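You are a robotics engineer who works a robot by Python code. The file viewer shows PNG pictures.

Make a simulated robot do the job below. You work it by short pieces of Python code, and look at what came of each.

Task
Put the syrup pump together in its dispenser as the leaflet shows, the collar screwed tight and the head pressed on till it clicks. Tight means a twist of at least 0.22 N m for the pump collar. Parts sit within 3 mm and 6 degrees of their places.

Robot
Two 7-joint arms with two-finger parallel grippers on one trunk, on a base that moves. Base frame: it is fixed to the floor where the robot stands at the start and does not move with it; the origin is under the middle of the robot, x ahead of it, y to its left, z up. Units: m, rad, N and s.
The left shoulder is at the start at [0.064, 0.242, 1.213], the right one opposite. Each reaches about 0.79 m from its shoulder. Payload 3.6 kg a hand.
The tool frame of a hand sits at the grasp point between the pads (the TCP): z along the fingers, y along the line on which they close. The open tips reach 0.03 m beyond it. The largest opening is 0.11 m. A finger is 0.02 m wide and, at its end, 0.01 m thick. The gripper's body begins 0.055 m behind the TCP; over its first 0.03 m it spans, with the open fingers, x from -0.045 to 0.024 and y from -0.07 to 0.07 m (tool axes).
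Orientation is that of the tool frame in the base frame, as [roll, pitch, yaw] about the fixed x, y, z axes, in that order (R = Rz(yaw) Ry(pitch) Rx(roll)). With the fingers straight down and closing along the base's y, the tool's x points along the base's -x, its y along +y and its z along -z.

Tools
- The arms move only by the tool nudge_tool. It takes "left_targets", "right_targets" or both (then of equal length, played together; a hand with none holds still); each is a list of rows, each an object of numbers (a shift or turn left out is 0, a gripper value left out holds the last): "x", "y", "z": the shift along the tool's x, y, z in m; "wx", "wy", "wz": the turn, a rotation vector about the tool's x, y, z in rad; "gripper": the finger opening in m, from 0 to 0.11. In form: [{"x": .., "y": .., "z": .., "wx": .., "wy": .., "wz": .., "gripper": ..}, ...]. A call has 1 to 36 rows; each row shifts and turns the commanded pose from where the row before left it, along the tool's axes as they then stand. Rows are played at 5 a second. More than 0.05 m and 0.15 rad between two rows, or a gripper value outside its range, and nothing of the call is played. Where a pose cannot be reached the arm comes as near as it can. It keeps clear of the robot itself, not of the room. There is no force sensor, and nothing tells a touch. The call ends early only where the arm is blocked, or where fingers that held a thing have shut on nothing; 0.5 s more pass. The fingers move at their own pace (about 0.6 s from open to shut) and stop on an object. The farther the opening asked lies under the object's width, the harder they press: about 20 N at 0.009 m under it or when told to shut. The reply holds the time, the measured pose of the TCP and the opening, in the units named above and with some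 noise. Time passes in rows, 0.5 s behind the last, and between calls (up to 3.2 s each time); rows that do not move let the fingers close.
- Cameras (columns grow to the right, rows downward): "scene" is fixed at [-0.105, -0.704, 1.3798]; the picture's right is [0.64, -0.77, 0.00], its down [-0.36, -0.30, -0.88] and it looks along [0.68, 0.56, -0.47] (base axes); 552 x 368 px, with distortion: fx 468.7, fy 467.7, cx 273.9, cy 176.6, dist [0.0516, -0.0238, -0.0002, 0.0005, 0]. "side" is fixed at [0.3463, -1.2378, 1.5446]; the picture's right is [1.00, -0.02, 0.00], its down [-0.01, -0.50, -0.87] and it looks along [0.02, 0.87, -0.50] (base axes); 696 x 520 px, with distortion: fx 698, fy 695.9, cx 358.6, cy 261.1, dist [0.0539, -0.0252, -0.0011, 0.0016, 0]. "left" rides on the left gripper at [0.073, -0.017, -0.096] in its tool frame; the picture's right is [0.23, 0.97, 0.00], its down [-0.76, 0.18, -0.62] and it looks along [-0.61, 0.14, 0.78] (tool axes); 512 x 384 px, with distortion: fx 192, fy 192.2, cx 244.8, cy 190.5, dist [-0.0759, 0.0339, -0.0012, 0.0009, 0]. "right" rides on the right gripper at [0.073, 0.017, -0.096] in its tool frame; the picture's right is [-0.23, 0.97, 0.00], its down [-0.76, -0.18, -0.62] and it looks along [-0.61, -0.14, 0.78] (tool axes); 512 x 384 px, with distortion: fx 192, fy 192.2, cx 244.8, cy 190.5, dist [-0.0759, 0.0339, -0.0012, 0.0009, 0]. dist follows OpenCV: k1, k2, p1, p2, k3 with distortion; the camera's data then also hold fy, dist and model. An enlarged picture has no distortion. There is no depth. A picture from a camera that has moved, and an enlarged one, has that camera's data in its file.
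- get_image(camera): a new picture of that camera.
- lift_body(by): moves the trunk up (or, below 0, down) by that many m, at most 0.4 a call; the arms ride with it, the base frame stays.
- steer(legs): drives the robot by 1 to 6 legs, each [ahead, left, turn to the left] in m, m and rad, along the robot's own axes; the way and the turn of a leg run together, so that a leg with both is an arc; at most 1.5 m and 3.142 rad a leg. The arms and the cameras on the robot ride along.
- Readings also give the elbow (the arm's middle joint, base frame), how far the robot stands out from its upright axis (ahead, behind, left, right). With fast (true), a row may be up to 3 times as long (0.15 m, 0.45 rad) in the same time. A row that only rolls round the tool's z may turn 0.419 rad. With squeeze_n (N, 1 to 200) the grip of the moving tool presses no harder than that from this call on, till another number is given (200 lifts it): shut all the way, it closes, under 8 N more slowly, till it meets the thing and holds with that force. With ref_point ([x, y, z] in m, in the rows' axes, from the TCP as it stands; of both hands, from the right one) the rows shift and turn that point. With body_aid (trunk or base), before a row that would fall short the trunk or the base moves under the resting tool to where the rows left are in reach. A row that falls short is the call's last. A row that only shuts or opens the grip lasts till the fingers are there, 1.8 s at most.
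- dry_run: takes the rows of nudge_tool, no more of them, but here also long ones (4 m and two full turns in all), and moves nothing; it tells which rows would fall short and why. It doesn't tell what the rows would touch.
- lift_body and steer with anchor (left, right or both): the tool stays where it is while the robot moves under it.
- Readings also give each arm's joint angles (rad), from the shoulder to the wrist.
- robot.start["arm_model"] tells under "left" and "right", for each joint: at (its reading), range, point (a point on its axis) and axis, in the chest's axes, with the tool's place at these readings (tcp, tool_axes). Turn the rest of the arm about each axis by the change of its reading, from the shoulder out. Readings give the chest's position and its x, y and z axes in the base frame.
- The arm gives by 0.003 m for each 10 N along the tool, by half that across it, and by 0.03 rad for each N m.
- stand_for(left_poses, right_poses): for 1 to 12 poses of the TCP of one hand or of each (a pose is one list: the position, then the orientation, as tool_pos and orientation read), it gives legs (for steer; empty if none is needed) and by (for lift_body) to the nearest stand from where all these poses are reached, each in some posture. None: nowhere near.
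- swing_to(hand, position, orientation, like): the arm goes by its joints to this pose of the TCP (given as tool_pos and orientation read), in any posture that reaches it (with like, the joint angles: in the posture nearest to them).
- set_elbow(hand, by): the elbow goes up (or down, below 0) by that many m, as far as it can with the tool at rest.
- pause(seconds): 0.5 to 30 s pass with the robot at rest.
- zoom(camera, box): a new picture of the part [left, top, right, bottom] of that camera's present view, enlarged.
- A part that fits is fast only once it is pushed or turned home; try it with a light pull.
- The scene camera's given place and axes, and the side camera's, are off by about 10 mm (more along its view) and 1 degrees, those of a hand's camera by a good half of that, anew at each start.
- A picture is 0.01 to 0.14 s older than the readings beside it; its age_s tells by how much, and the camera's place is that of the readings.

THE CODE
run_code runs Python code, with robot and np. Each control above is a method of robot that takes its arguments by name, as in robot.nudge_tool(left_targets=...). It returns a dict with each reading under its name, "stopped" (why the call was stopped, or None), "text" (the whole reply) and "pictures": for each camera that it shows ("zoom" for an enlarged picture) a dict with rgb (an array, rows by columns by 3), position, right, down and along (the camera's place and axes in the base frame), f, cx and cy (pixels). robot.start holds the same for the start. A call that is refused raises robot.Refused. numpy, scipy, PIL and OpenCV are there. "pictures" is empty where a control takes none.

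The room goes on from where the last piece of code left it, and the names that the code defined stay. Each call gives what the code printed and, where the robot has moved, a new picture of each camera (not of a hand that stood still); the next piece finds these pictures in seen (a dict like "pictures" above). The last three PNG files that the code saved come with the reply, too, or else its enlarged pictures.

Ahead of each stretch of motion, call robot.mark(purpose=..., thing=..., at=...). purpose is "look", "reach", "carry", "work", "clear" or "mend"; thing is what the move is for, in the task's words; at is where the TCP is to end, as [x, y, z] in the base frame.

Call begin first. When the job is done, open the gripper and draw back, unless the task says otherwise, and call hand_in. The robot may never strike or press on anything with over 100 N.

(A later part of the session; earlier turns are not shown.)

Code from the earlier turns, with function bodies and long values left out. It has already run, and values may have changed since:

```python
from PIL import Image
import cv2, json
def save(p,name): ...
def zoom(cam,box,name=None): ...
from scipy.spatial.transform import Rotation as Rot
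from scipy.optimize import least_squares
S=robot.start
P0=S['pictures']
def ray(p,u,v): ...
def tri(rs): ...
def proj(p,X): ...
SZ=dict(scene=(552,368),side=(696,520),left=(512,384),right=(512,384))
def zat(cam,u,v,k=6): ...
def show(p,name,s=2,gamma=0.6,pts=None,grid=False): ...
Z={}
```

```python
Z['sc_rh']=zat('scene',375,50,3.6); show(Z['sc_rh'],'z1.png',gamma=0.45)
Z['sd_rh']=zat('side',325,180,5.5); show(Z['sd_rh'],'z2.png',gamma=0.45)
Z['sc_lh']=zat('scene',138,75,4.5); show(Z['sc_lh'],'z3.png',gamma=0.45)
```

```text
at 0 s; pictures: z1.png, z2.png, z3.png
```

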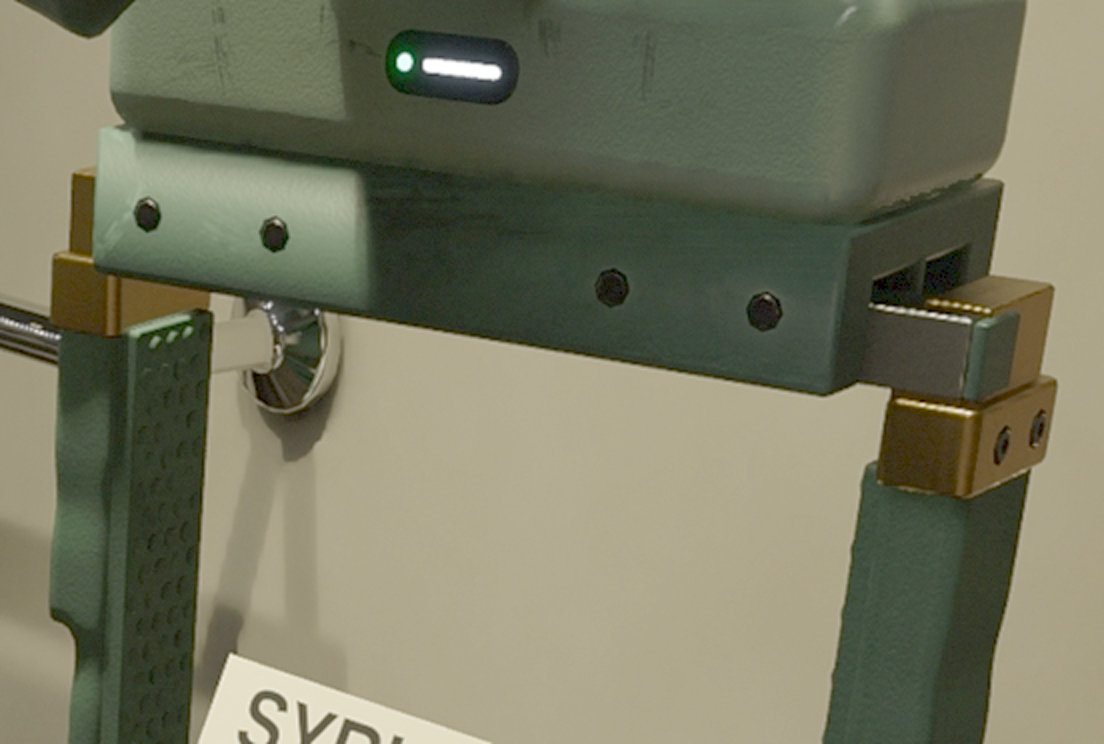

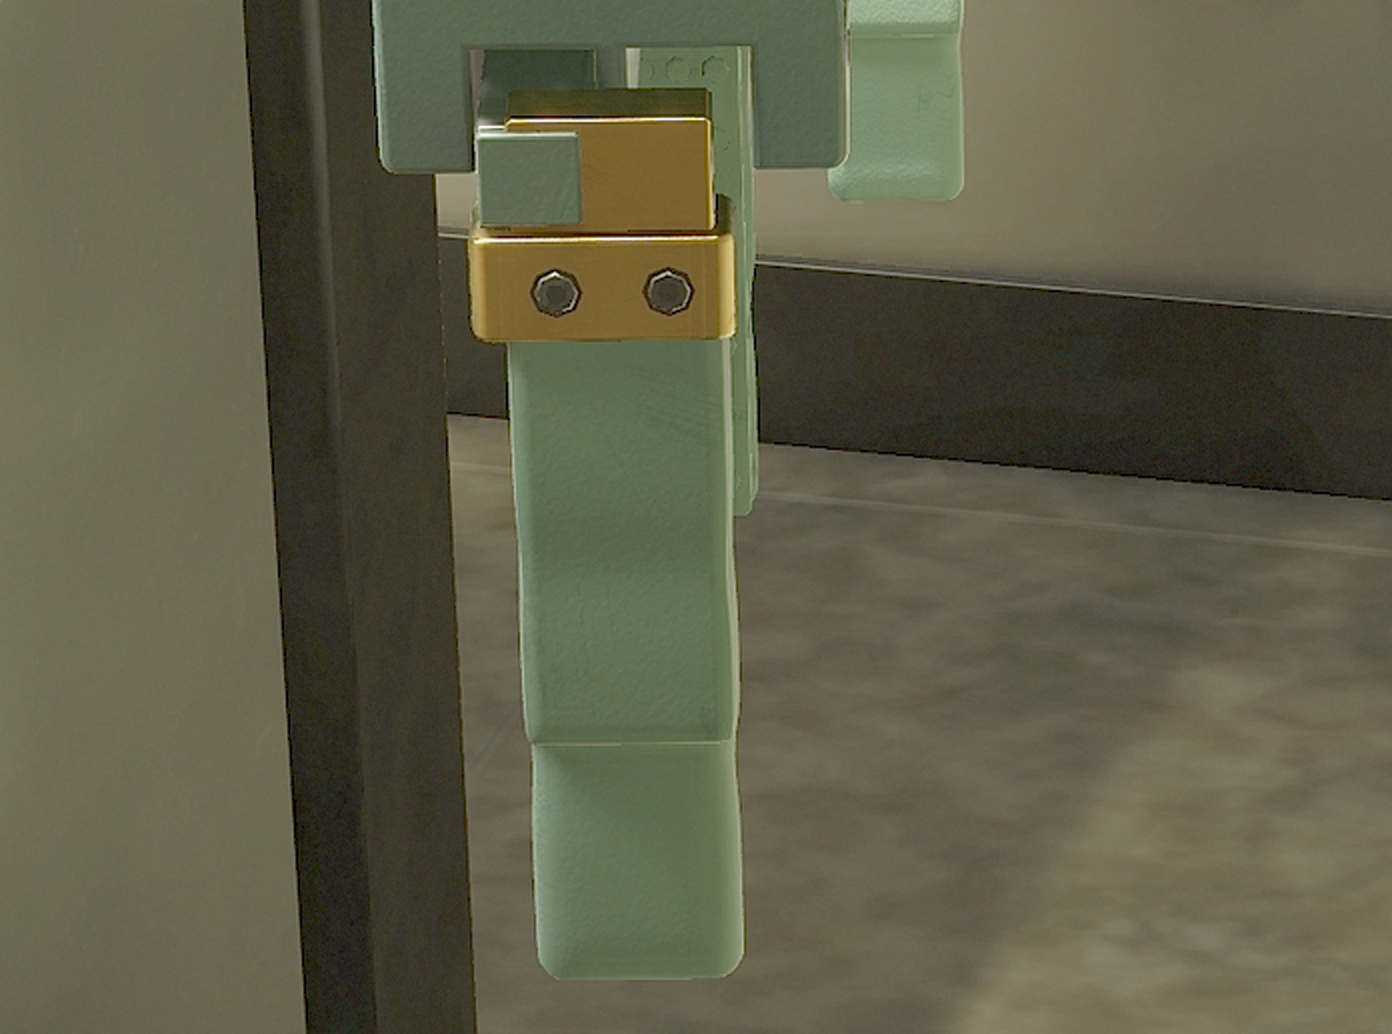

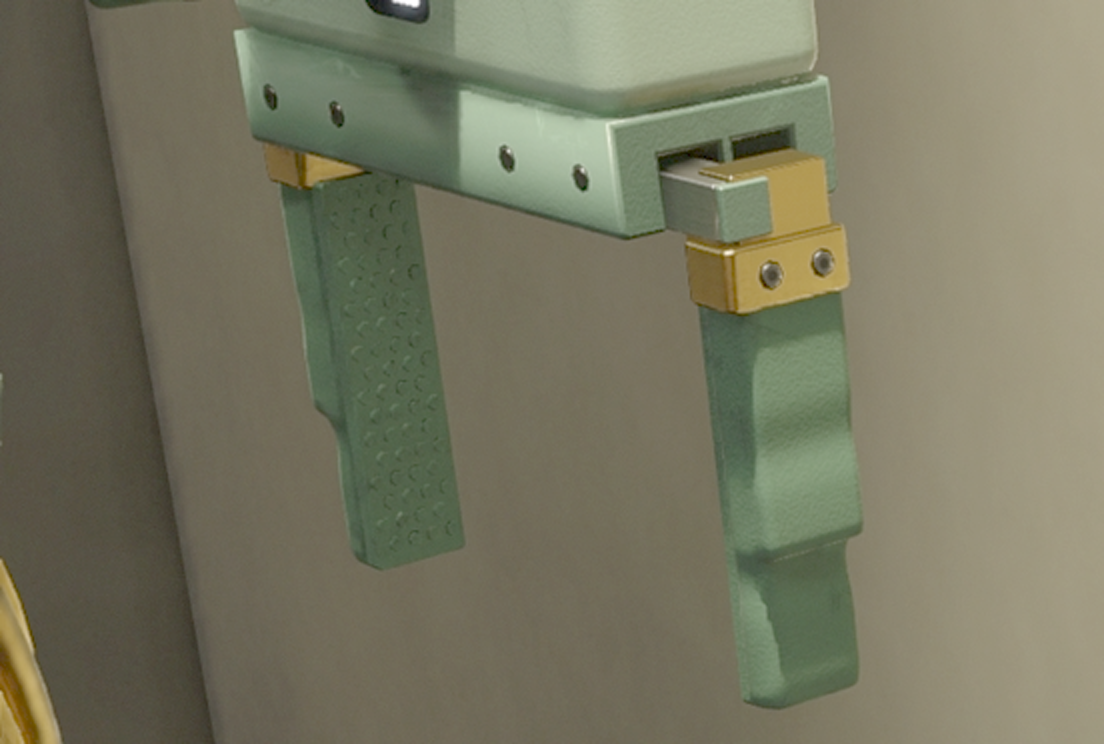

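```python
Z['r_f1']=zat('right',135,230,2.8); show(Z['r_f1'],'z1.png',gamma=0.45)
Z['r_f2']=zat('right',360,200,2.6); show(Z['r_f2'],'z2.png',gamma=0.45)
Z['l_f']=zat('left',260,200,1.4); show(Z['l_f'],'z3.png',s=2.5,gamma=0.45)
```

```text
at 0 s; pictures: z1.png, z2.png, z3.png
```

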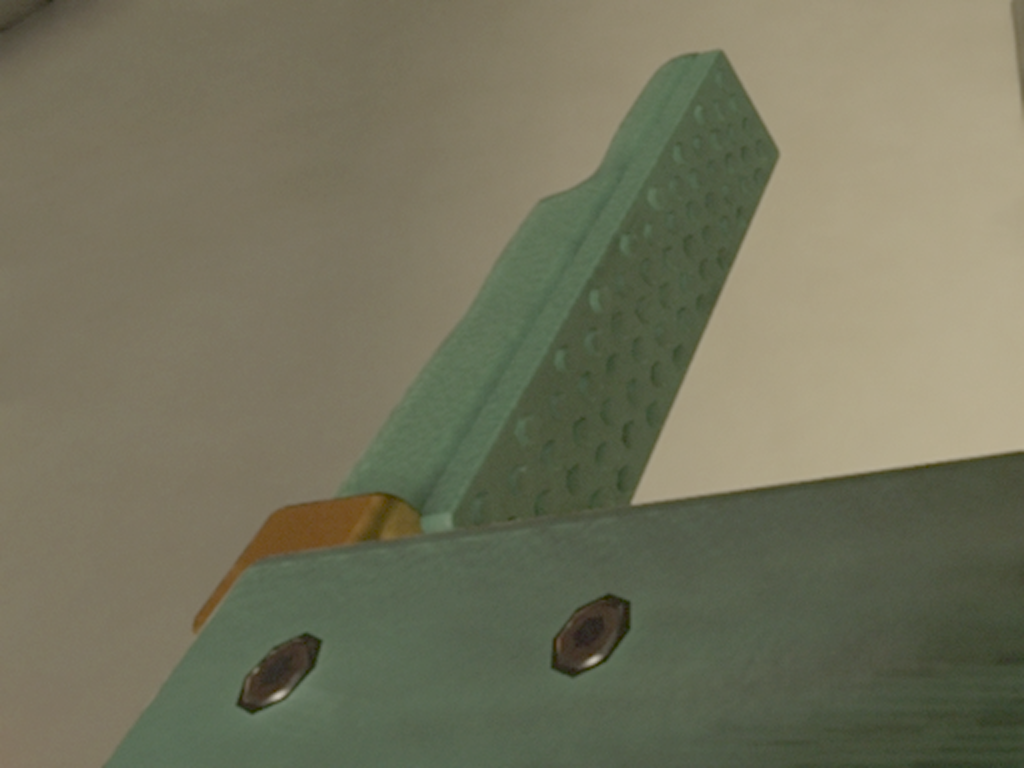

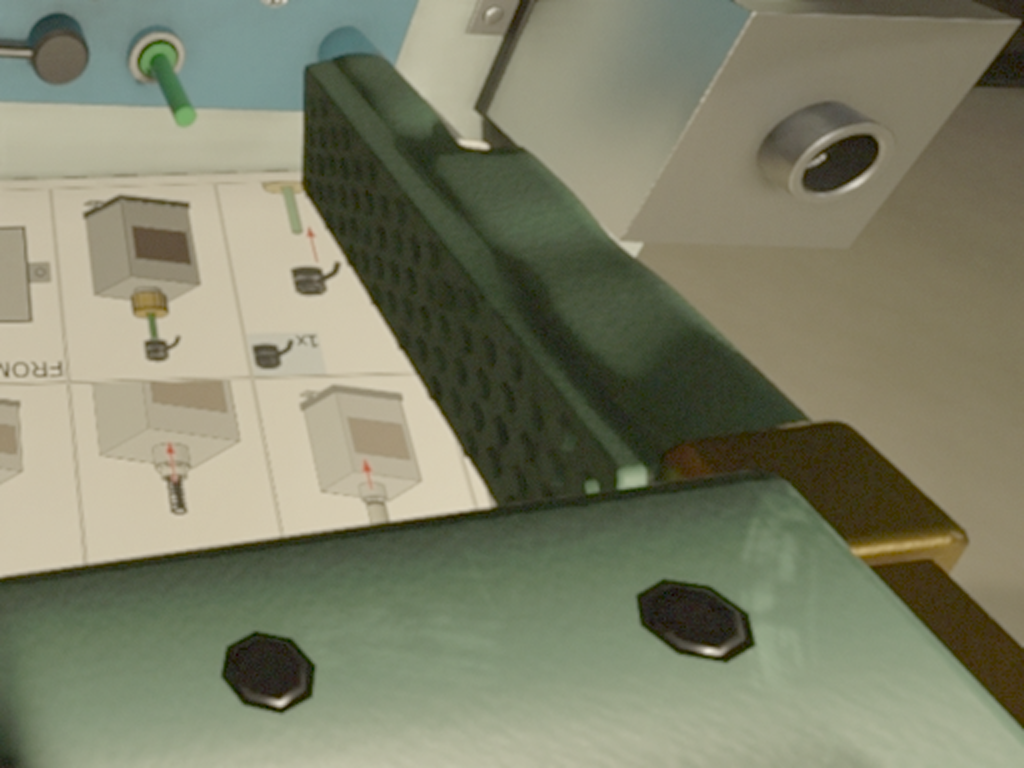

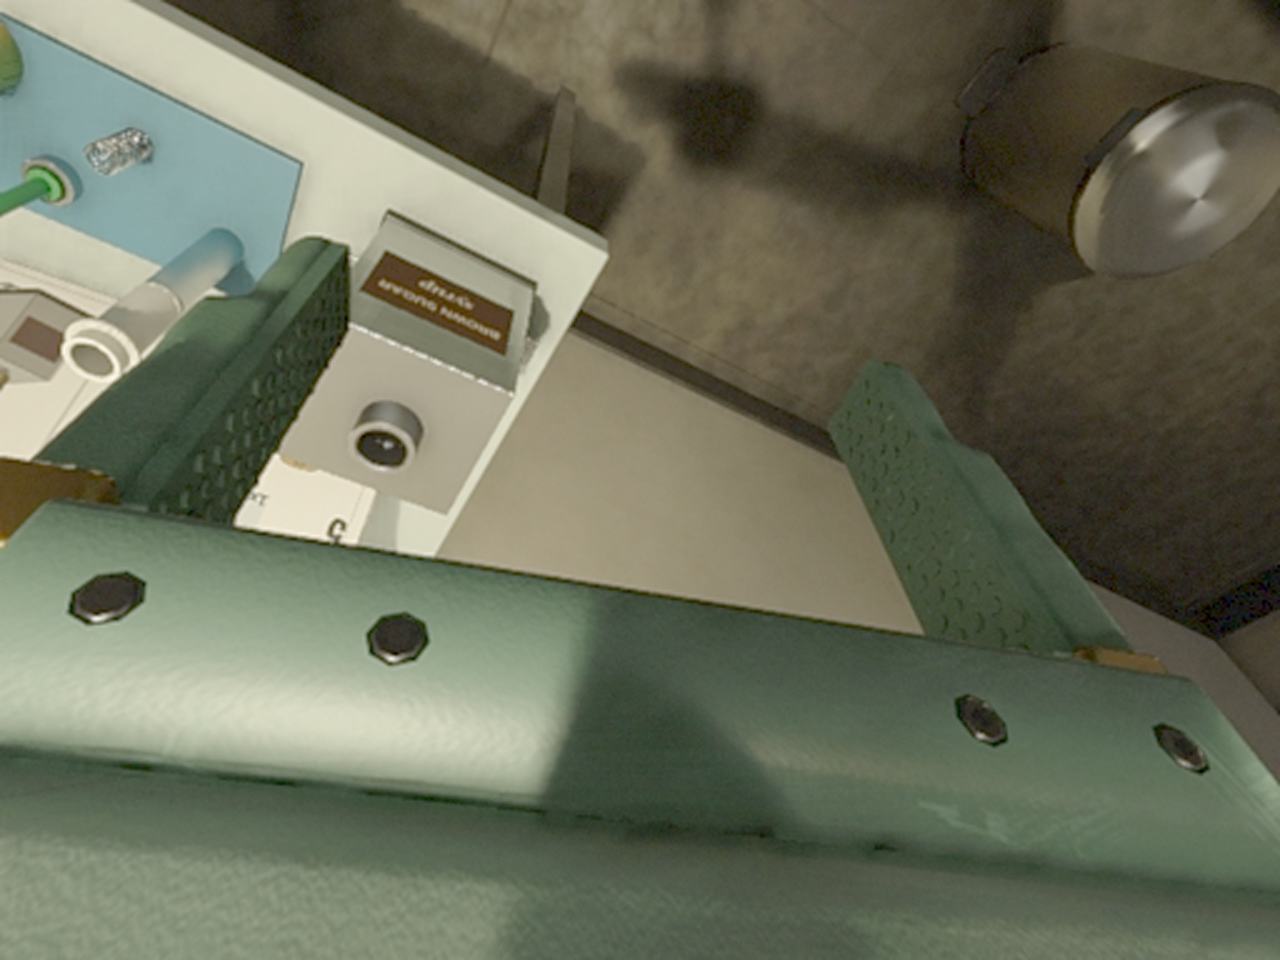

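```python
def Rrpy(o): return Rot.from_euler('xyz',o).as_matrix()
FR={}  # frames: measured hand poses
def addframe(name,r):
    FR[name]={h:(np.array(r[h+'_tool_pos']),Rrpy(r[h+'_orientation']),r[h+'_grip_width']) for h in('left','right')}
addframe('f0',S)
def orth(M):
    U,_,V=np.linalg.svd(M);return U@V
CAM0={}
for c in('scene','side'):
    p=P0[c];CAM0[c]=(np.array(p['position']),orth(np.c_[p['right'],p['down'],p['along']]))
for c in('left','right'):
    p=P0[c];t,R,_=FR['f0'][c]
    CAM0[c]=(R.T@(p['position']-t),orth(R.T@np.c_[p['right'],p['down'],p['along']]));print(c,CAM0[c])
CAM0['left']=(np.array([.073,-.017,-.096]),CAM0['left'][1]);CAM0['right']=(np.array([.073,.017,-.096]),CAM0['right'][1])
OBS=[]
def add(key,frame,s=2,sig=1.0,**pts):
    p=Z[key]
    for n,uv in pts.items():
        sg=sig*(uv[2] if len(uv)>2 else 1)
        OBS.append(dict(key=key,cam=p['cam'],fr=frame,n=n,xy=np.array([((uv[0]+.5)/s-.5-p['cx'])/p['f'],((uv[1]+.5)/s-.5-p['cy'])/p['f']]),sig=sg/p['f'],f=p['f']))
add('sc_box','f0',A=(281,124),B=(477,274),C=(797,167),LAt=(301,233),LBt=(457,362),LBb=(462,538),LAb=(309,401),neck=(535,79),barrel=(911,291),bs=(669,657,2))
add('sd_box','f0',A=(508,54),B=(419,295),C=(963,358),D=(1016,107),neck=(731,108),barrel=(727,515))
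add('l_box','f0',A=(662,470),B=(281,306),C=(111,606,2),D=(506,751),LBt=(300,227),LAt=(642,381),LAb=(664,275),LBb=(363,132),neck=(354,594))
add('r_box','f0',B=(530,335),A=(937,347),D=(676,692),C=(332,680),LBb=(367,226),LBt=(487,289),LAt=(799,299),LAb=(650,237,2),neck=(666,562),bs=(136,338,2))
add('r_mat','f0',M4=(77,205,2),M1=(941,236,2),M3=(70,542,2),collar=(398,316),plunger=(528,570),head=(336,479),spring=(669,374,2))
add('l_mat','f0',M1=(963,368,2),M3=(88,274,2),collar=(339,178),plunger=(381,468),head=(318,324,2),spring=(616,359,2),barrel=(602,701))
add('sc_mat','f0',M1=(41,164,2),M2=(367,43,2),M3=(1060,595,2),collar=(506,410),plunger=(584,72),head=(698,355),spring=(330,176,2),bs=(115,27,2))
add('sd_mat','f0',M1=(591,43,2),M2=(1076,111,2),M3=(911,985,3),M4=(317,878,3),collar=(537,440),plunger=(866,154),head=(794,527),spring=(666,156,2))
# hand points: R_/L_ prefix ; pads pXY: X sign of tool x, Y sign of tool y
add('sc_rh','f0',R_s1=(147,214),R_s2=(274,234),R_s3=(611,287),R_s4=(764,311),R_c1=(1003,444),R_c2=(1039,429))
add('sc_rf','f0',R_ppp=(114,540,2),R_pmp=(184,510,2),R_ppm=(787,731,3))
add('sd_rh','f0',R_c1=(555,293),R_c2=(669,291))
add('sc_lh','f0',L_s1=(270,97),L_s2=(336,114),L_s3=(506,158),L_s4=(580,177),L_c1=(771,274),L_c2=(823,262),L_ppp=(384,569,2),L_pmp=(465,547,2))
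add('r_f1','f0',R_s4=(279,673),R_s3=(590,635),R_ppm=(721,50),R_pmm=(779,153))
add('r_f2','f0',R_s2=(268,672),R_s1=(695,620),R_ppp=(305,67),R_pmp=(303,187,2))
add('l_f','f0',s=2.5,L_s1=(107,598),L_s2=(397,638),L_s3=(981,720),L_s4=(1182,748),L_ppm=(349,246),L_pmm=(350,322,2),L_ppp=(868,362),L_pmp=(828,428))
add('l_box','f0',L_ppm=(280,122))
add('r_mat','f0',R_ppp=(711,492))
HP0=dict(px=(.01,.002),pz=(.03,.001),py=(0,.001),pox=(0,.0003),sx=(.024,.003),sz=(-.063,.005),sy1=(.045,.01),sy2=(.025,.01),sy0=(0,.0003),cx1=(.005,.005),cx2=(-.005,.005),cy=(.017,.01),cz=(-.045,.01))
def handpt(n,H,w):
    if n[0]=='p':
        sx=1 if n[1]=='p' else -1; sy=1 if n[2]=='p' else -1
        return np.array([sx*H['px']+H['pox'],sy*(w/2+H['py']),H['pz']])
    if n[0]=='s': return np.array([H['sx'],H['sy0']+[H['sy1'],H['sy2'],-H['sy2'],-H['sy1']][int(n[1])-1],H['sz']])
    if n[0]=='c': return np.array([H['cx'+n[1]],-(w/2+H['cy']),H['cz']])
LEVEL=[['A','B','C','D'],['M1','M2','M3','M4'],['LAt','LBt'],['LAb','LBb']]
VERT=[['LAt','LAb'],['LBt','LBb']]
SOL={}
def campose(sol,cam,fr):
    t,R=sol['cam'][cam]
    if cam in('left','right'):
        ht,hR=sol['hand'][(fr if cam=='right' else 'f0',cam)]; return ht+hR@t,hR@R
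    return t,R
def BA(verbose=True,sp=.0006,sr=.0015):
    names=sorted({o['n'] for o in OBS if o['n'][:2] not in('R_','L_')})
    hands=[('f0','left')]+[(f,'right') for f in FR]
    sol0=dict(cam=SOL.get('cam',CAM0),hand={(f,h):FR[f][h][:2] for f,h in hands})
    X0=[]
    for n in names:
        rs=[]
        for o in OBS:
            if o['n']==n:
                t,R=campose(sol0,o['cam'],o['fr']);d=R@np.r_[o['xy'],1];rs.append((t,d/np.linalg.norm(d)))
        X0.append(tri(rs)[0])
    cams=list(CAM0);hk=list(HP0)
    x0=np.r_[np.zeros(6*4+6*len(hands)+len(hk)),np.ravel(X0)]
    def unpack(x):
        s=dict(cam={},hand={});i=0;pr=[]
        for c in cams:
            t,R=CAM0[c];s['cam'][c]=(t+R@x[i:i+3],R@Rot.from_rotvec(x[i+3:i+6]).as_matrix())
            k=1 if c in('scene','side') else .55
            pr+=list(x[i:i+3]/(k*np.array([.008,.008,.014])))+list(x[i+3:i+6]/(k*.014));i+=6
        for f,h in hands:
            t,R,_=FR[f][h];s['hand'][(f,h)]=(t+x[i:i+3],Rot.from_rotvec(x[i+3:i+6]).as_matrix()@R)
            pr+=list(x[i:i+3]/sp)+list(x[i+3:i+6]/sr);i+=6
        s['H']={}
        for k in hk: s['H'][k]=HP0[k][0]+x[i];pr.append(x[i]/HP0[k][1]);i+=1
        s['X']={n:x[i+3*j:i+3*j+3] for j,n in enumerate(names)}
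        return s,pr
    def res(x):
        s,pr=unpack(x);r=[];cp={}
        for o in OBS:
            n=o['n']
            if n[:2] in('R_','L_'):
                h='right' if n[0]=='R' else 'left';f=o['fr'] if h=='right' else 'f0';t,R=s['hand'][(f,h)];X=t+R@handpt(n[2:],s['H'],FR[f][h][2])
            else: X=s['X'][n]
            k=(o['cam'],o['fr'])
            if k not in cp: cp[k]=campose(s,*k)
            t,R=cp[k];q=R.T@(X-t);r+=list((q[:2]/q[2]-o['xy'])/o['sig'])
        for g in LEVEL: r+=[(s['X'][n][2]-s['X'][g[0]][2])/.0001 for n in g[1:]]
        for a,b in VERT: r+=list((s['X'][a][:2]-s['X'][b][:2])/.0001)
        r+=list((s['X']['neck'][:2]-np.mean([s['X'][n][:2] for n in'ABCD'],0))/.0002)
        return np.r_[r,pr]
    o_=least_squares(res,x0,loss='soft_l1',f_scale=2,x_scale=.001)
    s,_=unpack(o_.x);SOL.update(s)
    cov=np.linalg.inv(o_.jac.T@o_.jac);sd=np.sqrt(np.diag(cov))[-3*len(names):].reshape(-1,3)
    r=o_.fun[:2*len(OBS)].reshape(-1,2);print('rms',np.sqrt((r**2).mean()))
    for o,e in zip(OBS,r):
        if np.abs(e).max()>2.5: print('  out',o['key'],o['n'],e)
    if verbose:
        for j,c in enumerate(cams): print(c,o_.x[6*j:6*j+6])
        for j,h in enumerate(hands): print(h,o_.x[24+6*j:30+6*j])
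        print({k:round(v,4) for k,v in s['H'].items()})
        for j,n in enumerate(names): print(n,s['X'][n],sd[j]*1000)
BA()
```

```text
left (array([ 0.0742, -0.0147, -0.0979]), array([[ 0.2287, -0.7618, -0.6061],
       [ 0.9735,  0.1794,  0.1419],
       [ 0.0006, -0.6225,  0.7826]]))
right (array([ 0.0734,  0.0155, -0.0946]), array([[-0.2291, -0.7613, -0.6066],
       [ 0.9734, -0.1771, -0.1454],
       [ 0.0032, -0.6238,  0.7816]]))
rms 42.15377179577939
  out sc_box barrel [ 5.3845 -1.0314]
  out l_box B [-18.5494  -8.1362]
  out l_box C [ 4.3351 -2.6785]
  out l_box D [-0.4032 -9.1913]
  out l_box LBt [4.8276 1.7948]
  out l_box LAb [-4.8804  1.2567]
  out l_box neck [ 8.3434 -3.2715]
  out r_box B [3.1173 0.9384]
  out sd_mat M2 [-0.0626  2.8133]
  out r_f1 R_ppm [-2.5797  0.3022]
  out l_f L_s1 [355.1069  24.6536]
  out l_f L_s2 [181.1607   0.508 ]
  out l_f L_s3 [-218.1103  -55.5806]
  out l_f L_s4 [-379.6183  -78.182 ]
  out l_f L_ppm [1.4954 5.2607]
  out l_f L_ppp [-23.3693  -0.4503]
  out l_f L_pmp [-20.2604  -3.8775]
  out l_box L_ppm [ 2.3551 15.9556]
scene [ 0.0013  0.0008  0.0102 -0.0079 -0.0053 -0.0068]
side [-0.004   0.0017 -0.0155 -0.0037  0.0066  0.0115]
left [-0.0041  0.0003 -0.016  -0.0289  0.0296 -0.0042]
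right [ 0.0014 -0.0009  0.0027  0.0034 -0.0018 -0.0001]
('f0', 'left') [-0.0008 -0.      0.0004 -0.0021  0.0025 -0.0003]
('f0', 'right') [ 0.0008  0.     -0.0004  0.0014 -0.0029 -0.0014]
{'px': np.float64(0.0096), 'pz': np.float64(0.0302), 'py': np.float64(0.0016), 'pox': np.float64(-0.0), 'sx': np.float64(0.0233), 'sz': np.float64(-0.0646), 'sy1': np.float64(0.0456), 'sy2': np.float64(0.025), 'sy0': np.float64(0.0006), 'cx1': np.float64(0.006), 'cx2': np.float64(-0.0051), 'cy': np.float64(0.016), 'cz': np.float64(-0.0494)}
A [ 0.4975 -0.044   0.9202] [1.6858 1.5592 1.9275]
B [ 0.469  -0.1504  0.9202] [1.5475 1.3799 1.9285]
C [ 0.5749 -0.181   0.9202] [1.934  1.2555 1.9293]
D [ 0.6055 -0.0728  0.9202] [2.1111 1.5685 1.9311]
LAb [ 0.4931 -0.0535  0.8274] [1.8174 1.6158 2.18  ]
LAt [ 0.4931 -0.0535  0.8871] [1.8145 1.6145 1.9626]
LBb [ 0.4683 -0.1431  0.8274] [1.6556 1.2591 2.1793]
LBt [ 0.4683 -0.1431  0.8871] [1.6526 1.2595 1.9622]
M1 [ 0.445 -0.212  0.78 ] [1.9686 1.5458 2.672 ]
M2 [ 0.5611 -0.2491  0.78  ] [2.4874 2.2559 2.6734]
M3 [ 0.4846 -0.5246  0.78  ] [2.2557 1.3287 2.6736]
M4 [ 0.3673 -0.4931  0.78  ] [1.9148 1.5461 2.6732]
barrel [ 0.5127 -0.271   0.9406] [1.5648 1.0397 1.7436]
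bs [ 0.5153 -0.1828  0.7774] [3.7492 3.0714 4.4054]
collar [ 0.4177 -0.3978  0.8129] [1.7066 0.93   2.3421]
head [ 0.4703 -0.4243  0.81  ] [1.8689 1.0426 2.4432]
neck [ 0.5367 -0.1122  0.9421] [1.7716 1.3594 1.8869]
plunger [ 0.4893 -0.3721  0.8678] [1.711  0.9298 2.0775]
spring [ 0.4527 -0.3149  0.8243] [1.8126 1.1379 2.3553]
at 0 s; pictures: none, as the robot has not moved
```

```python
for o in OBS:
    if o['key']=='l_f' and o['n'].startswith('L_s'): o['n']='L_s%d'%(5-int(o['n'][-1]))
BA(sp=.001,sr=.001)
r=robot.dry_run(right_targets=[dict(x=-.19,y=.2,z=.2,wz=.27)])
print(r)
```

```text
rms 2.23631576031883
  out sd_box B [ 2.8216 -0.2718]
  out l_box B [-28.4396 -12.1449]
  out r_box B [2.7252 0.4613]
  out sd_mat M2 [0.0197 2.9196]
scene [ 0.0011  0.0027  0.0115 -0.0052 -0.0043 -0.0066]
side [ 0.0033  0.002  -0.0051 -0.0026 -0.0037  0.0098]
left [-0.0043  0.0019  0.0049 -0.0027 -0.0058 -0.0068]
right [ 0.0012 -0.001   0.0032  0.0028 -0.0027 -0.0011]
('f0', 'left') [-0.0001  0.0001  0.0009 -0.0003 -0.0001  0.0001]
('f0', 'right') [ 0.0001 -0.0001 -0.0008 -0.0006  0.0002 -0.0002]
{'px': np.float64(0.0094), 'pz': np.float64(0.0299), 'py': np.float64(0.0008), 'pox': np.float64(0.0), 'sx': np.float64(0.023), 'sz': np.float64(-0.0641), 'sy1': np.float64(0.0458), 'sy2': np.float64(0.0251), 'sy0': np.float64(0.0002), 'cx1': np.float64(0.0056), 'cx2': np.float64(-0.0055), 'cy': np.float64(0.0162), 'cz': np.float64(-0.0488)}
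A [ 0.4887 -0.0559  0.9273] [1.3244 1.2065 1.8028]
B [ 0.4617 -0.1593  0.9272] [1.2595 1.1226 1.8038]
C [ 0.5654 -0.1891  0.9273] [1.5202 1.0468 1.8042]
D [ 0.5939 -0.0842  0.9273] [1.6331 1.227  1.8068]
LAb [ 0.4847 -0.0655  0.8369] [1.4223 1.1784 1.985 ]
LAt [ 0.4847 -0.0656  0.8953] [1.4194 1.1766 1.7931]
LBb [ 0.4616 -0.1516  0.8369] [1.342  0.9895 1.9841]
LBt [ 0.4616 -0.1516  0.8953] [1.3383 0.9875 1.792 ]
M1 [ 0.4387 -0.219   0.7888] [1.6119 1.2927 2.2436]
M2 [ 0.5524 -0.2556  0.7888] [2.03   2.1402 2.2456]
M3 [ 0.4779 -0.527   0.7888] [1.7845 1.4594 2.2443]
M4 [ 0.364  -0.4952  0.7888] [1.6696 1.5736 2.2452]
barrel [ 0.5069 -0.2727  0.9436] [1.3202 0.9658 1.7155]
bs [ 0.5073 -0.1906  0.787 ] [3.4454 2.8819 4.1423]
collar [ 0.4133 -0.4006  0.8194] [1.434  1.0474 2.0333]
head [ 0.4649 -0.427   0.817 ] [1.5387 1.1465 2.1157]
neck [ 0.5273 -0.1223  0.9486] [1.3834 1.0622 1.7702]
plunger [ 0.484  -0.3746  0.8729] [1.4232 1.028  1.9022]
spring [ 0.4475 -0.3189  0.8308] [1.5321 1.149  2.1387]
{'stopped': None, 'text': 'every row is in reach', 'every row is in reach': '', 'pictures': {}}
at 0 s; pictures: scene, side
```

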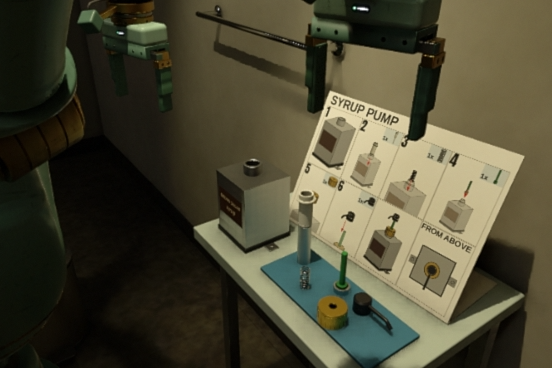

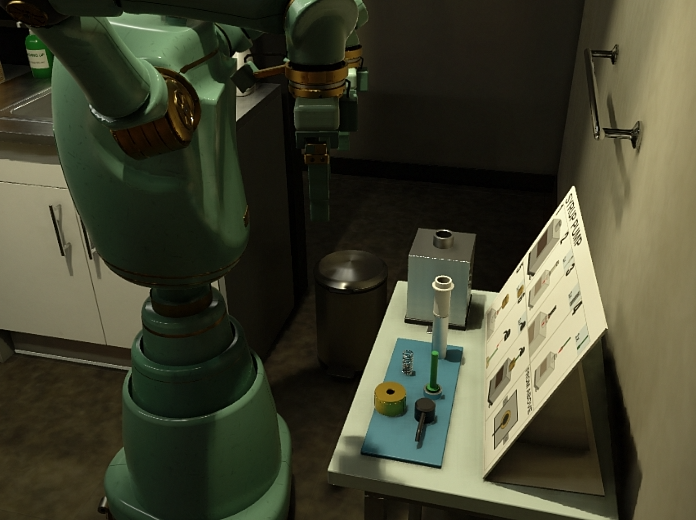

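```python
OBS[:]=[o for o in OBS if not(o['key']=='l_box' and o['n'] in 'BC')]
BA(sp=.001,sr=.001)
Z['sc_leaf']=zat('scene',415,200,1.5); show(Z['sc_leaf'],'z1.png',s=2.5)
Z['sd_leaf']=zat('side',540,335,1.65); show(Z['sd_leaf'],'z2.png')
Z['sc_bar']=zat('scene',307,213,6); show(Z['sc_bar'],'z3.png')
```

```text
rms 0.4258100062910281
  out sd_mat M2 [0.1086 3.2902]
scene [ 0.001   0.0047  0.0127 -0.0016 -0.004  -0.0086]
side [ 0.0032  0.0029 -0.0046 -0.0013 -0.0035  0.0048]
left [-0.0041  0.0014  0.005  -0.0063 -0.007  -0.007 ]
right [ 0.0009 -0.0015  0.0033 -0.0012 -0.0009 -0.0009]
('f0', 'left') [ 0.0002  0.0001  0.0012 -0.0003 -0.0001  0.0001]
('f0', 'right') [-0.0002 -0.0001 -0.001  -0.0004 -0.     -0.0001]
{'px': np.float64(0.0094), 'pz': np.float64(0.0298), 'py': np.float64(0.0007), 'pox': np.float64(0.0), 'sx': np.float64(0.0233), 'sz': np.float64(-0.064), 'sy1': np.float64(0.0457), 'sy2': np.float64(0.0251), 'sy0': np.float64(0.0002), 'cx1': np.float64(0.0058), 'cx2': np.float64(-0.0053), 'cy': np.float64(0.016), 'cz': np.float64(-0.0487)}
A [ 0.4885 -0.0565  0.9294] [1.3111 1.1727 1.7897]
B [ 0.4605 -0.1617  0.9294] [1.2351 1.0179 1.7896]
C [ 0.5654 -0.1892  0.9294] [1.5136 1.0456 1.7918]
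D [ 0.5937 -0.0842  0.9294] [1.6147 1.2106 1.794 ]
LAb [ 0.4854 -0.0655  0.8383] [1.411  1.1747 1.9921]
LAt [ 0.4855 -0.0656  0.8965] [1.4081 1.1729 1.807 ]
LBb [ 0.4623 -0.1515  0.8383] [1.3298 0.9867 1.9913]
LBt [ 0.4624 -0.1515  0.8965] [1.3262 0.9847 1.8059]
M1 [ 0.4397 -0.2189  0.79  ] [1.5896 1.2929 2.2456]
M2 [ 0.5533 -0.2551  0.79  ] [2.006  2.2162 2.2476]
M3 [ 0.4791 -0.5265  0.79  ] [1.7639 1.4585 2.2463]
M4 [ 0.3654 -0.495   0.79  ] [1.6425 1.5624 2.2472]
barrel [ 0.5072 -0.2724  0.9449] [1.3073 0.9651 1.7258]
bs [ 0.5081 -0.1906  0.7887] [3.4406 2.8762 4.1204]
collar [ 0.4145 -0.4003  0.8203] [1.4121 1.0462 2.0425]
head [ 0.4661 -0.4266  0.8181] [1.5175 1.1462 2.1214]
neck [ 0.527  -0.1229  0.9506] [1.3733 1.0338 1.7533]
plunger [ 0.4848 -0.3742  0.8741] [1.4074 1.0278 1.9109]
spring [ 0.4484 -0.3186  0.8319] [1.5138 1.1474 2.1452]
at 0 s; pictures: z1.png, z2.png, z3.png
```

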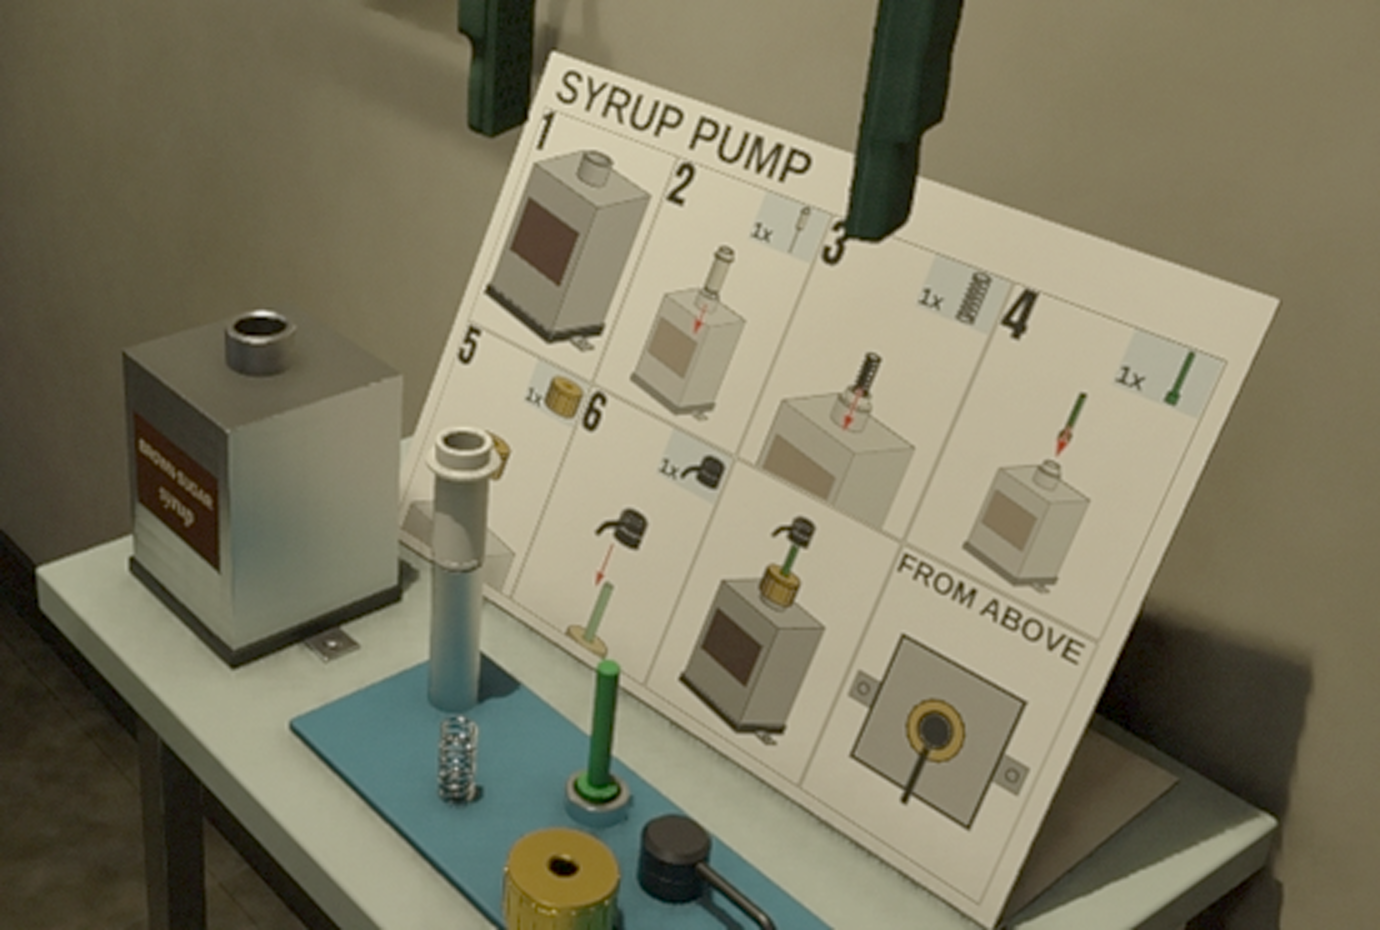

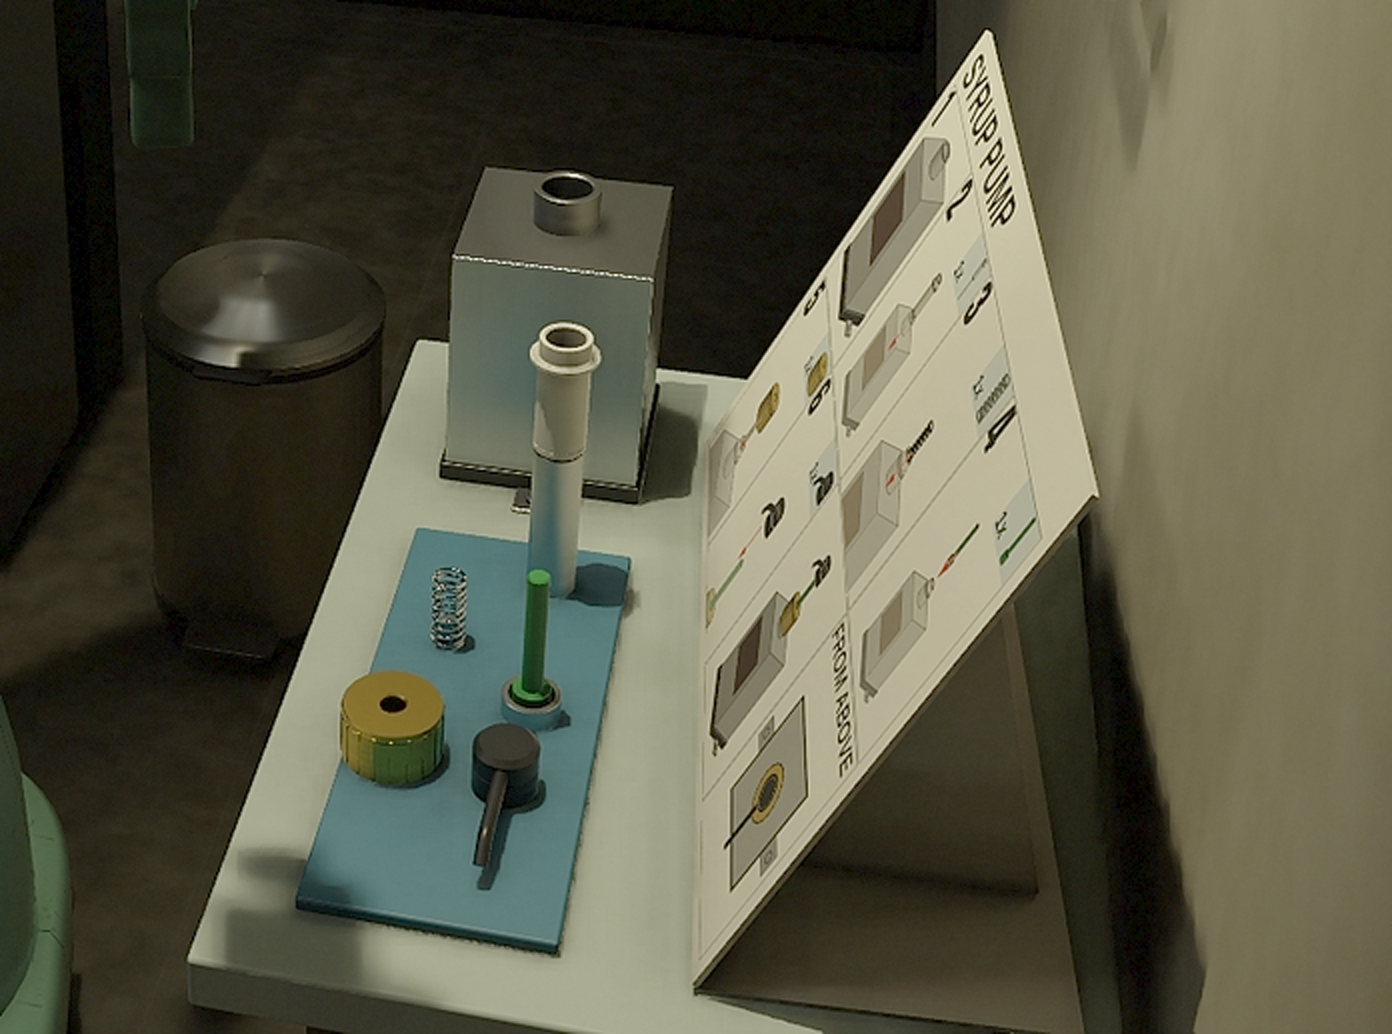

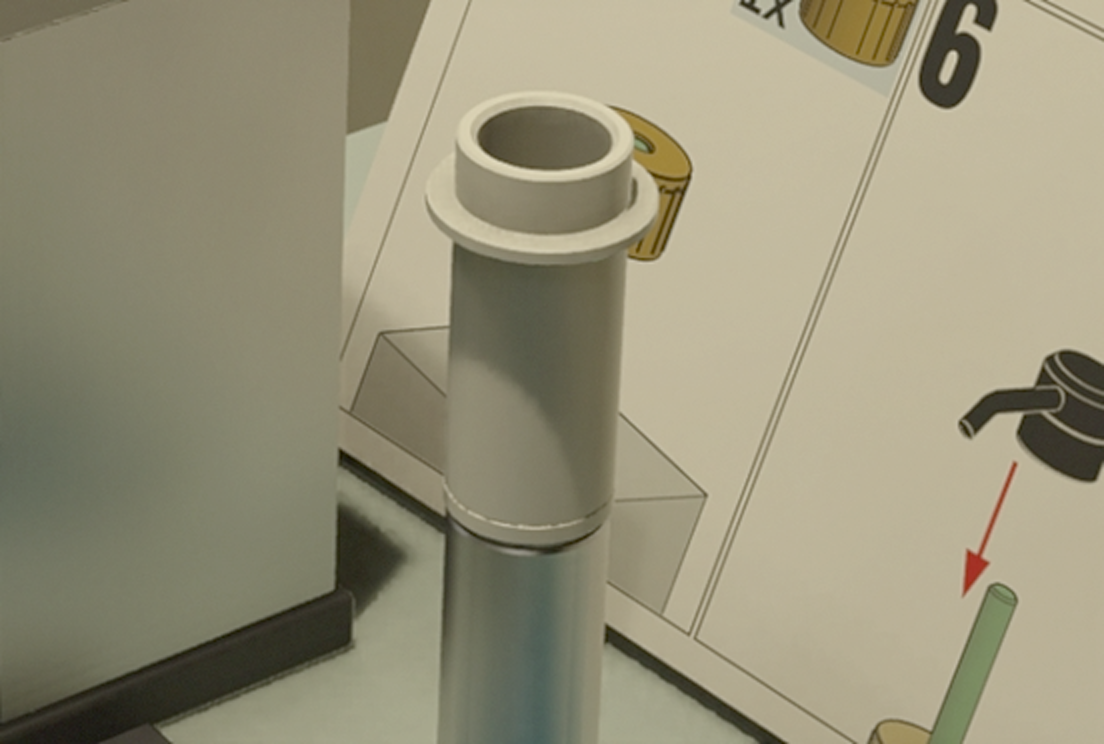

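```python
add('sc_leaf','f0',s=2.5,T1=(551,51),T2=(1278,300),T3=(995,926,2),F1=(903,635),F2=(1025,702),F3=(968,827),F4=(851,757))
add('sd_leaf','f0',T1=(986,30),T2=(1091,494),T3=(694,985,2),F1=(731,778),F2=(804,697),F3=(806,804),F4=(731,889))
# in the side picture the panel's top edge is on the right
for o in OBS:
    if o['key']=='sd_leaf' and o['n'][0]=='F': o['n']={'F1':'F4','F2':'F1','F3':'F2','F4':'F3'}[o['n']]
add('l_mat','f0',F3=(118,500),F4=(313,564),F1=(199,689))
add('r_mat','f0',F3=(117,745),F4=(281,740))
OBS[:]=[o for o in OBS if not(o['key']=='sd_mat' and o['n']=='M2')]
add('sd_mat','f0',M2=(1076,111,6))
BA(sp=.001,sr=.001)
def cray(p,u,v,fr='f0',s=2):
    t,R=campose(SOL,p['cam'],fr);d=R@np.array([((u+.5)/s-.5-p['cx'])/p['f'],((v+.5)/s-.5-p['cy'])/p['f'],1]);return t,d/np.linalg.norm(d)
def cproj(p,X,fr='f0'):
    t,R=campose(SOL,p['cam'],fr);q=(np.atleast_2d(X)-t)@R;return q[:,:2]/q[:,2:]*p['f']+[p['cx'],p['cy']]
def sil(p,u,v,c,fr='f0'):
    t,d=cray(p,u,v,fr);k=(c[:2]-t[:2])@d[:2]/(d[:2]@d[:2]);X=t+k*d
    n=np.array([d[1],-d[0]])/np.linalg.norm(d[:2]);return round(1000*float((X[:2]-c[:2])@n),2),round(float(X[2]),4)
def front(p,u,v,c,r,fr='f0'):
    t,d=cray(p,u,v,fr);a=d[:2]@d[:2];e=t[:2]-c[:2];b=e@d[:2];k=(-b-np.sqrt(b*b-a*(e@e-r*r)))/a;return round(float((t+k*d)[2]),4)
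X=SOL['X']
p=Z['sc_bar'];c=X['barrel']
print('barrel rim',sil(p,456,135,c),sil(p,634,140,c),'bore',sil(p,477,137,c),sil(p,613,139,c),'flange',sil(p,425,192,c),sil(p,658,197,c),'low',sil(p,444,490,c),sil(p,614,495,c))
print('z: flange top',front(p,541,234,c,.0135),'flange bottom',front(p,540,264,c,.0175),'floor',front(p,528,528,c,.0135),'bottom',front(p,527,545,c,.0135))
p=Z['sd_box'];c=X['neck'];print('neck',sil(p,639,110,c),sil(p,823,110,c),sil(p,661,108,c),sil(p,801,108,c))
p=Z['sd_mat']
c=X['spring'];print('spring',sil(p,627,156,c),sil(p,705,156,c),sil(p,624,300,c),sil(p,701,300,c),front(p,662,322,c,.008))
c=X['plunger'];print('plunger',sil(p,840,160,c),sil(p,893,160,c),sil(p,827,402,c),sil(p,878,402,c),'piston',sil(p,807,408,c),sil(p,897,408,c),front(p,851,436,c,.009),'ring',sil(p,782,420,c),sil(p,920,420,c),sil(p,799,420,c),sil(p,903,420,c),front(p,850,464,c,.014))
c=X['collar'];print('collar',sil(p,421,442,c),sil(p,653,442,c),sil(p,508,442,c),sil(p,566,442,c),front(p,537,624,c,.023))
c=X['head'];print('head',sil(p,717,545,c),sil(p,870,545,c),front(p,800,680,c,.015))
print('box yaw',[np.degrees(np.arctan2(*(X[a]-X[b])[1::-1])) for a,b in[('C','B'),('D','A'),('A','B'),('D','C'),('M1','M4')]])
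```

```text
rms 0.4424133043484169
  out sd_leaf F4 [-0.3906  3.2853]
scene [ 0.0008  0.0049  0.0124 -0.0013 -0.0036 -0.0084]
side [ 0.0032  0.0032 -0.0052 -0.0011 -0.0035  0.004 ]
left [-0.0042  0.0014  0.005  -0.0065 -0.0068 -0.0069]
right [ 0.0009 -0.0016  0.0033 -0.0016 -0.0007 -0.0009]
('f0', 'left') [ 0.0002  0.0001  0.0012 -0.0002 -0.0001  0.    ]
('f0', 'right') [-0.0002 -0.0001 -0.001  -0.0004 -0.     -0.    ]
{'px': np.float64(0.0094), 'pz': np.float64(0.0298), 'py': np.float64(0.0007), 'pox': np.float64(0.0), 'sx': np.float64(0.0234), 'sz': np.float64(-0.064), 'sy1': np.float64(0.0457), 'sy2': np.float64(0.0251), 'sy0': np.float64(0.0002), 'cx1': np.float64(0.0059), 'cx2': np.float64(-0.0052), 'cy': np.float64(0.0161), 'cz': np.float64(-0.0487)}
A [ 0.4885 -0.0565  0.9295] [1.2957 1.153  1.7753]
B [ 0.4605 -0.1617  0.9295] [1.2206 1.0021 1.7751]
C [ 0.5654 -0.1892  0.9295] [1.4969 1.0318 1.7776]
D [ 0.5937 -0.0842  0.9295] [1.5941 1.1854 1.7796]
F1 [ 0.5908 -0.4679  0.8772] [1.748  1.3533 2.0717]
F2 [ 0.5787 -0.531   0.8748] [1.9652 1.7947 2.5028]
F3 [ 0.5531 -0.5252  0.8199] [1.7673 1.4044 2.2194]
F4 [ 0.5646 -0.4618  0.8211] [1.7827 1.3175 2.3139]
LAb [ 0.4855 -0.0655  0.8383] [1.4019 1.1515 1.9667]
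LAt [ 0.4855 -0.0655  0.8965] [1.399  1.1498 1.7874]
LBb [ 0.4624 -0.1514  0.8383] [1.3193 0.9683 1.9659]
LBt [ 0.4624 -0.1515  0.8965] [1.3158 0.9664 1.7863]
M1 [ 0.4399 -0.2187  0.7896] [1.5803 1.2698 2.1966]
M2 [ 0.5528 -0.2574  0.7896] [2.536  1.9678 2.1987]
M3 [ 0.4793 -0.5265  0.7896] [1.7438 1.454  2.1972]
M4 [ 0.3656 -0.495   0.7896] [1.639  1.5627 2.1982]
T1 [ 0.7331 -0.1619  1.0603] [2.4243 2.5859 2.3051]
T2 [ 0.6531 -0.5722  1.0597] [1.9552 1.7665 1.9567]
T3 [ 0.5352 -0.5503  0.7893] [2.5999 2.6279 3.6579]
barrel [ 0.5072 -0.2724  0.9449] [1.2933 0.9474 1.7112]
bs [ 0.5084 -0.1904  0.7884] [3.4351 2.8655 4.0949]
collar [ 0.4146 -0.4003  0.8201] [1.3976 1.0373 2.0009]
head [ 0.4662 -0.4266  0.8179] [1.5007 1.1386 2.0805]
neck [ 0.527  -0.1229  0.9507] [1.3563 1.014  1.7398]
plunger [ 0.4849 -0.3742  0.874 ] [1.3892 1.0151 1.8805]
spring [ 0.4485 -0.3186  0.8318] [1.5008 1.1371 2.1115]
barrel rim (-13.28, 0.9447) (13.61, 0.9452) bore (-10.1, 0.9444) (10.44, 0.9452) flange (-17.69, 0.9345) (17.69, 0.9356) low (-13.2, 0.8804) (13.39, 0.8811)
z: flange top 0.9359 flange bottom 0.933 floor 0.883 bottom 0.8798
neck (-18.7, 0.9491) (18.64, 0.9516) (-14.25, 0.9498) (14.17, 0.9517)
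spring (-8.8, 0.8313) (8.64, 0.8323) (-8.42, 0.7901) (9.11, 0.7912) 0.7907
plunger (-5.42, 0.8721) (5.68, 0.8731) (-5.18, 0.8062) (5.83, 0.8073) piston (-9.43, 0.8041) (10.0, 0.8061) 0.8048 ring (-14.71, 0.8003) (15.13, 0.8034) (-11.02, 0.8006) (11.47, 0.803) 0.8012
collar (-24.56, 0.8191) (24.48, 0.8211) (-6.14, 0.8193) (6.13, 0.8198) 0.7895
head (-15.55, 0.8116) (16.08, 0.8148) 0.7894
box yaw [np.float64(-14.655010250901897), np.float64(-14.717523201869195), np.float64(75.06386233325364), np.float64(74.89461122216173), np.float64(74.95835041507554)]
at 0 s; pictures: none, as the robot has not moved
```

```python
RD=np.diag([-1.,1,-1])
def Ryaw(a): return Rot.from_euler('z',a).as_matrix()@RD
CMD=dict(p=np.array([.3203,-.473,1.2174]),yaw=0.,g=.11)
LOG=[]
def curve(pts,rad):
    pts=[np.array(p,float) for p in pts];out=[pts[0]]
    for i in range(1,len(pts)-1):
        a,b,c=pts[i-1:i+2];r=rad[i-1] if hasattr(rad,'__len__') else rad
        la=np.linalg.norm(a-b);lc=np.linalg.norm(c-b)
        p=b+(a-b)/la*min(r,la*(1 if i==1 else .5));q=b+(c-b)/lc*min(r,lc*(1 if i==len(pts)-2 else .5))
        out+=[(1-t)**2*p+2*t*(1-t)*b+t*t*q for t in np.linspace(0,1,25)]
    out.append(pts[-1]);out=np.array(out)
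    return out,np.r_[0,np.cumsum(np.linalg.norm(np.diff(out,axis=0),axis=1)+1e-12)]
def sm(t): t=np.clip(t,0,1);return t*t*(3-2*t)
def plan(way,yaw=None,g=None,step=.035,rad=.04,n=None,ywin=(0,1),gwin=(0,.8),st=None,ramp=3):
    st=st or CMD
    C,s=curve([st['p']]+list(way),rad);L=s[-1];yaw=st['yaw'] if yaw is None else yaw
    for N in range(n or 1,80):
        v=np.array([min(1,(i+.7)/(ramp+.7),(N-i-.3)/(ramp+.7)) for i in range(N)]);u=np.cumsum(v)/v.sum()
        ys=st['yaw']+(yaw-st['yaw'])*np.clip((u-ywin[0])/(ywin[1]-ywin[0]),0,1)
        if (v/v.sum()).max()*L<=step and np.abs(np.diff(np.r_[st['yaw'],ys])).max()<=.145: break
    return [dict(p=np.array([np.interp(x*L,s,C[:,k]) for k in range(3)]),yaw=y,g=st['g'] if g is None else st['g']+(g-st['g'])*float(np.clip((x-gwin[0])/(gwin[1]-gwin[0]),0,1))) for x,y in zip(u,ys)]
def torows(P,st=None):
    cur=st or CMD;rows=[];lastg=cur['g']
    for i,q in enumerate(P):
        d=Ryaw(cur['yaw']).T@(q['p']-cur['p']);row={k:float(v) for k,v in zip('xyz',d) if abs(v)>1e-9}
        if abs(q['yaw']-cur['yaw'])>1e-9: row['wz']=float(cur['yaw']-q['yaw'])
        fin=abs(q['g']-P[-1]['g'])
        if abs(q['g']-lastg)>1e-9 and (fin<1e-9 or (abs(q['g']-lastg)>=.0035 and fin>=.0035)): row['gripper']=float(q['g']);lastg=q['g']
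        rows.append(row or dict(x=0.));cur=q
    return rows
def campos2tcp(p):
    R=orth(np.c_[p['right'],p['down'],p['along']])@CAM0['right'][1].T
    return p['position']-R@CAM0['right'][0],R
def report(r):
    R=Rrpy(r['right_orientation'])
    print('t',r['time'],'stopped',r['stopped'],'cmd',CMD['p'],'yaw',round(np.degrees(CMD['yaw']),2),'\n read-cmd mm',1000*(np.array(r['right_tool_pos'])-CMD['p']),'rot',Rot.from_matrix(R@Ryaw(CMD['yaw']).T).as_rotvec(),'grip',r['right_grip_width'])
    p=r['pictures'].get('right') or robot.get_image(camera='right')['pictures']['right']
    t,Rc=campos2tcp(p);r['camtcp']=(t,Rc)
    print(' cam-cmd mm',1000*(t-CMD['p']),Rot.from_matrix(Rc@Ryaw(CMD['yaw']).T).as_rotvec(),'\n joints',r['right_joint angles'],'elbow',r['right_elbow'],'left',r['left_tool_pos'],'chest',r['chest position'])
def go(P,**kw):
    r=robot.nudge_tool(right_targets=torows(P),**kw);CMD.update(P[-1]);report(r);LOG.append((dict(CMD),r))
    if r['stopped']: print(r['text'])
    return r
def dry(P): return robot.dry_run(right_targets=torows(P))['text']
b=X['barrel'];nk=X['neck']
def Q(x,y,z,yaw=0): return dict(p=np.array([x,y,z]),yaw=np.radians(yaw),g=CMD['g'])
print(dry([Q(b[0],b[1],.967),Q(b[0],b[1],1.14),Q(nk[0],nk[1],1.145),Q(nk[0],nk[1],.985),Q(.45,-.32,1.0),Q(.4485,-.3186,.85),Q(.45,-.32,1.05),Q(nk[0],nk[1],1.0),Q(.485,-.374,.88),Q(nk[0],nk[1],1.05)]))
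P=plan([[b[0],b[1],1.05],[b[0],b[1],.988]],g=.046,rad=.06,step=.042)
print(len(P),dry(P))
```

```text
right hand would fall short: row 3, 4, 5, 8, 9, 10 (row 3: joint 1, 2 at its end (1 is at the shoulder); short by 0.053 m and 0.0 rad; another posture of the arm reaches the last pose; with body_aid the robot looks for a place from which the rows are in reach)
13 every row is in reach
at 0 s; pictures: scene, side
```

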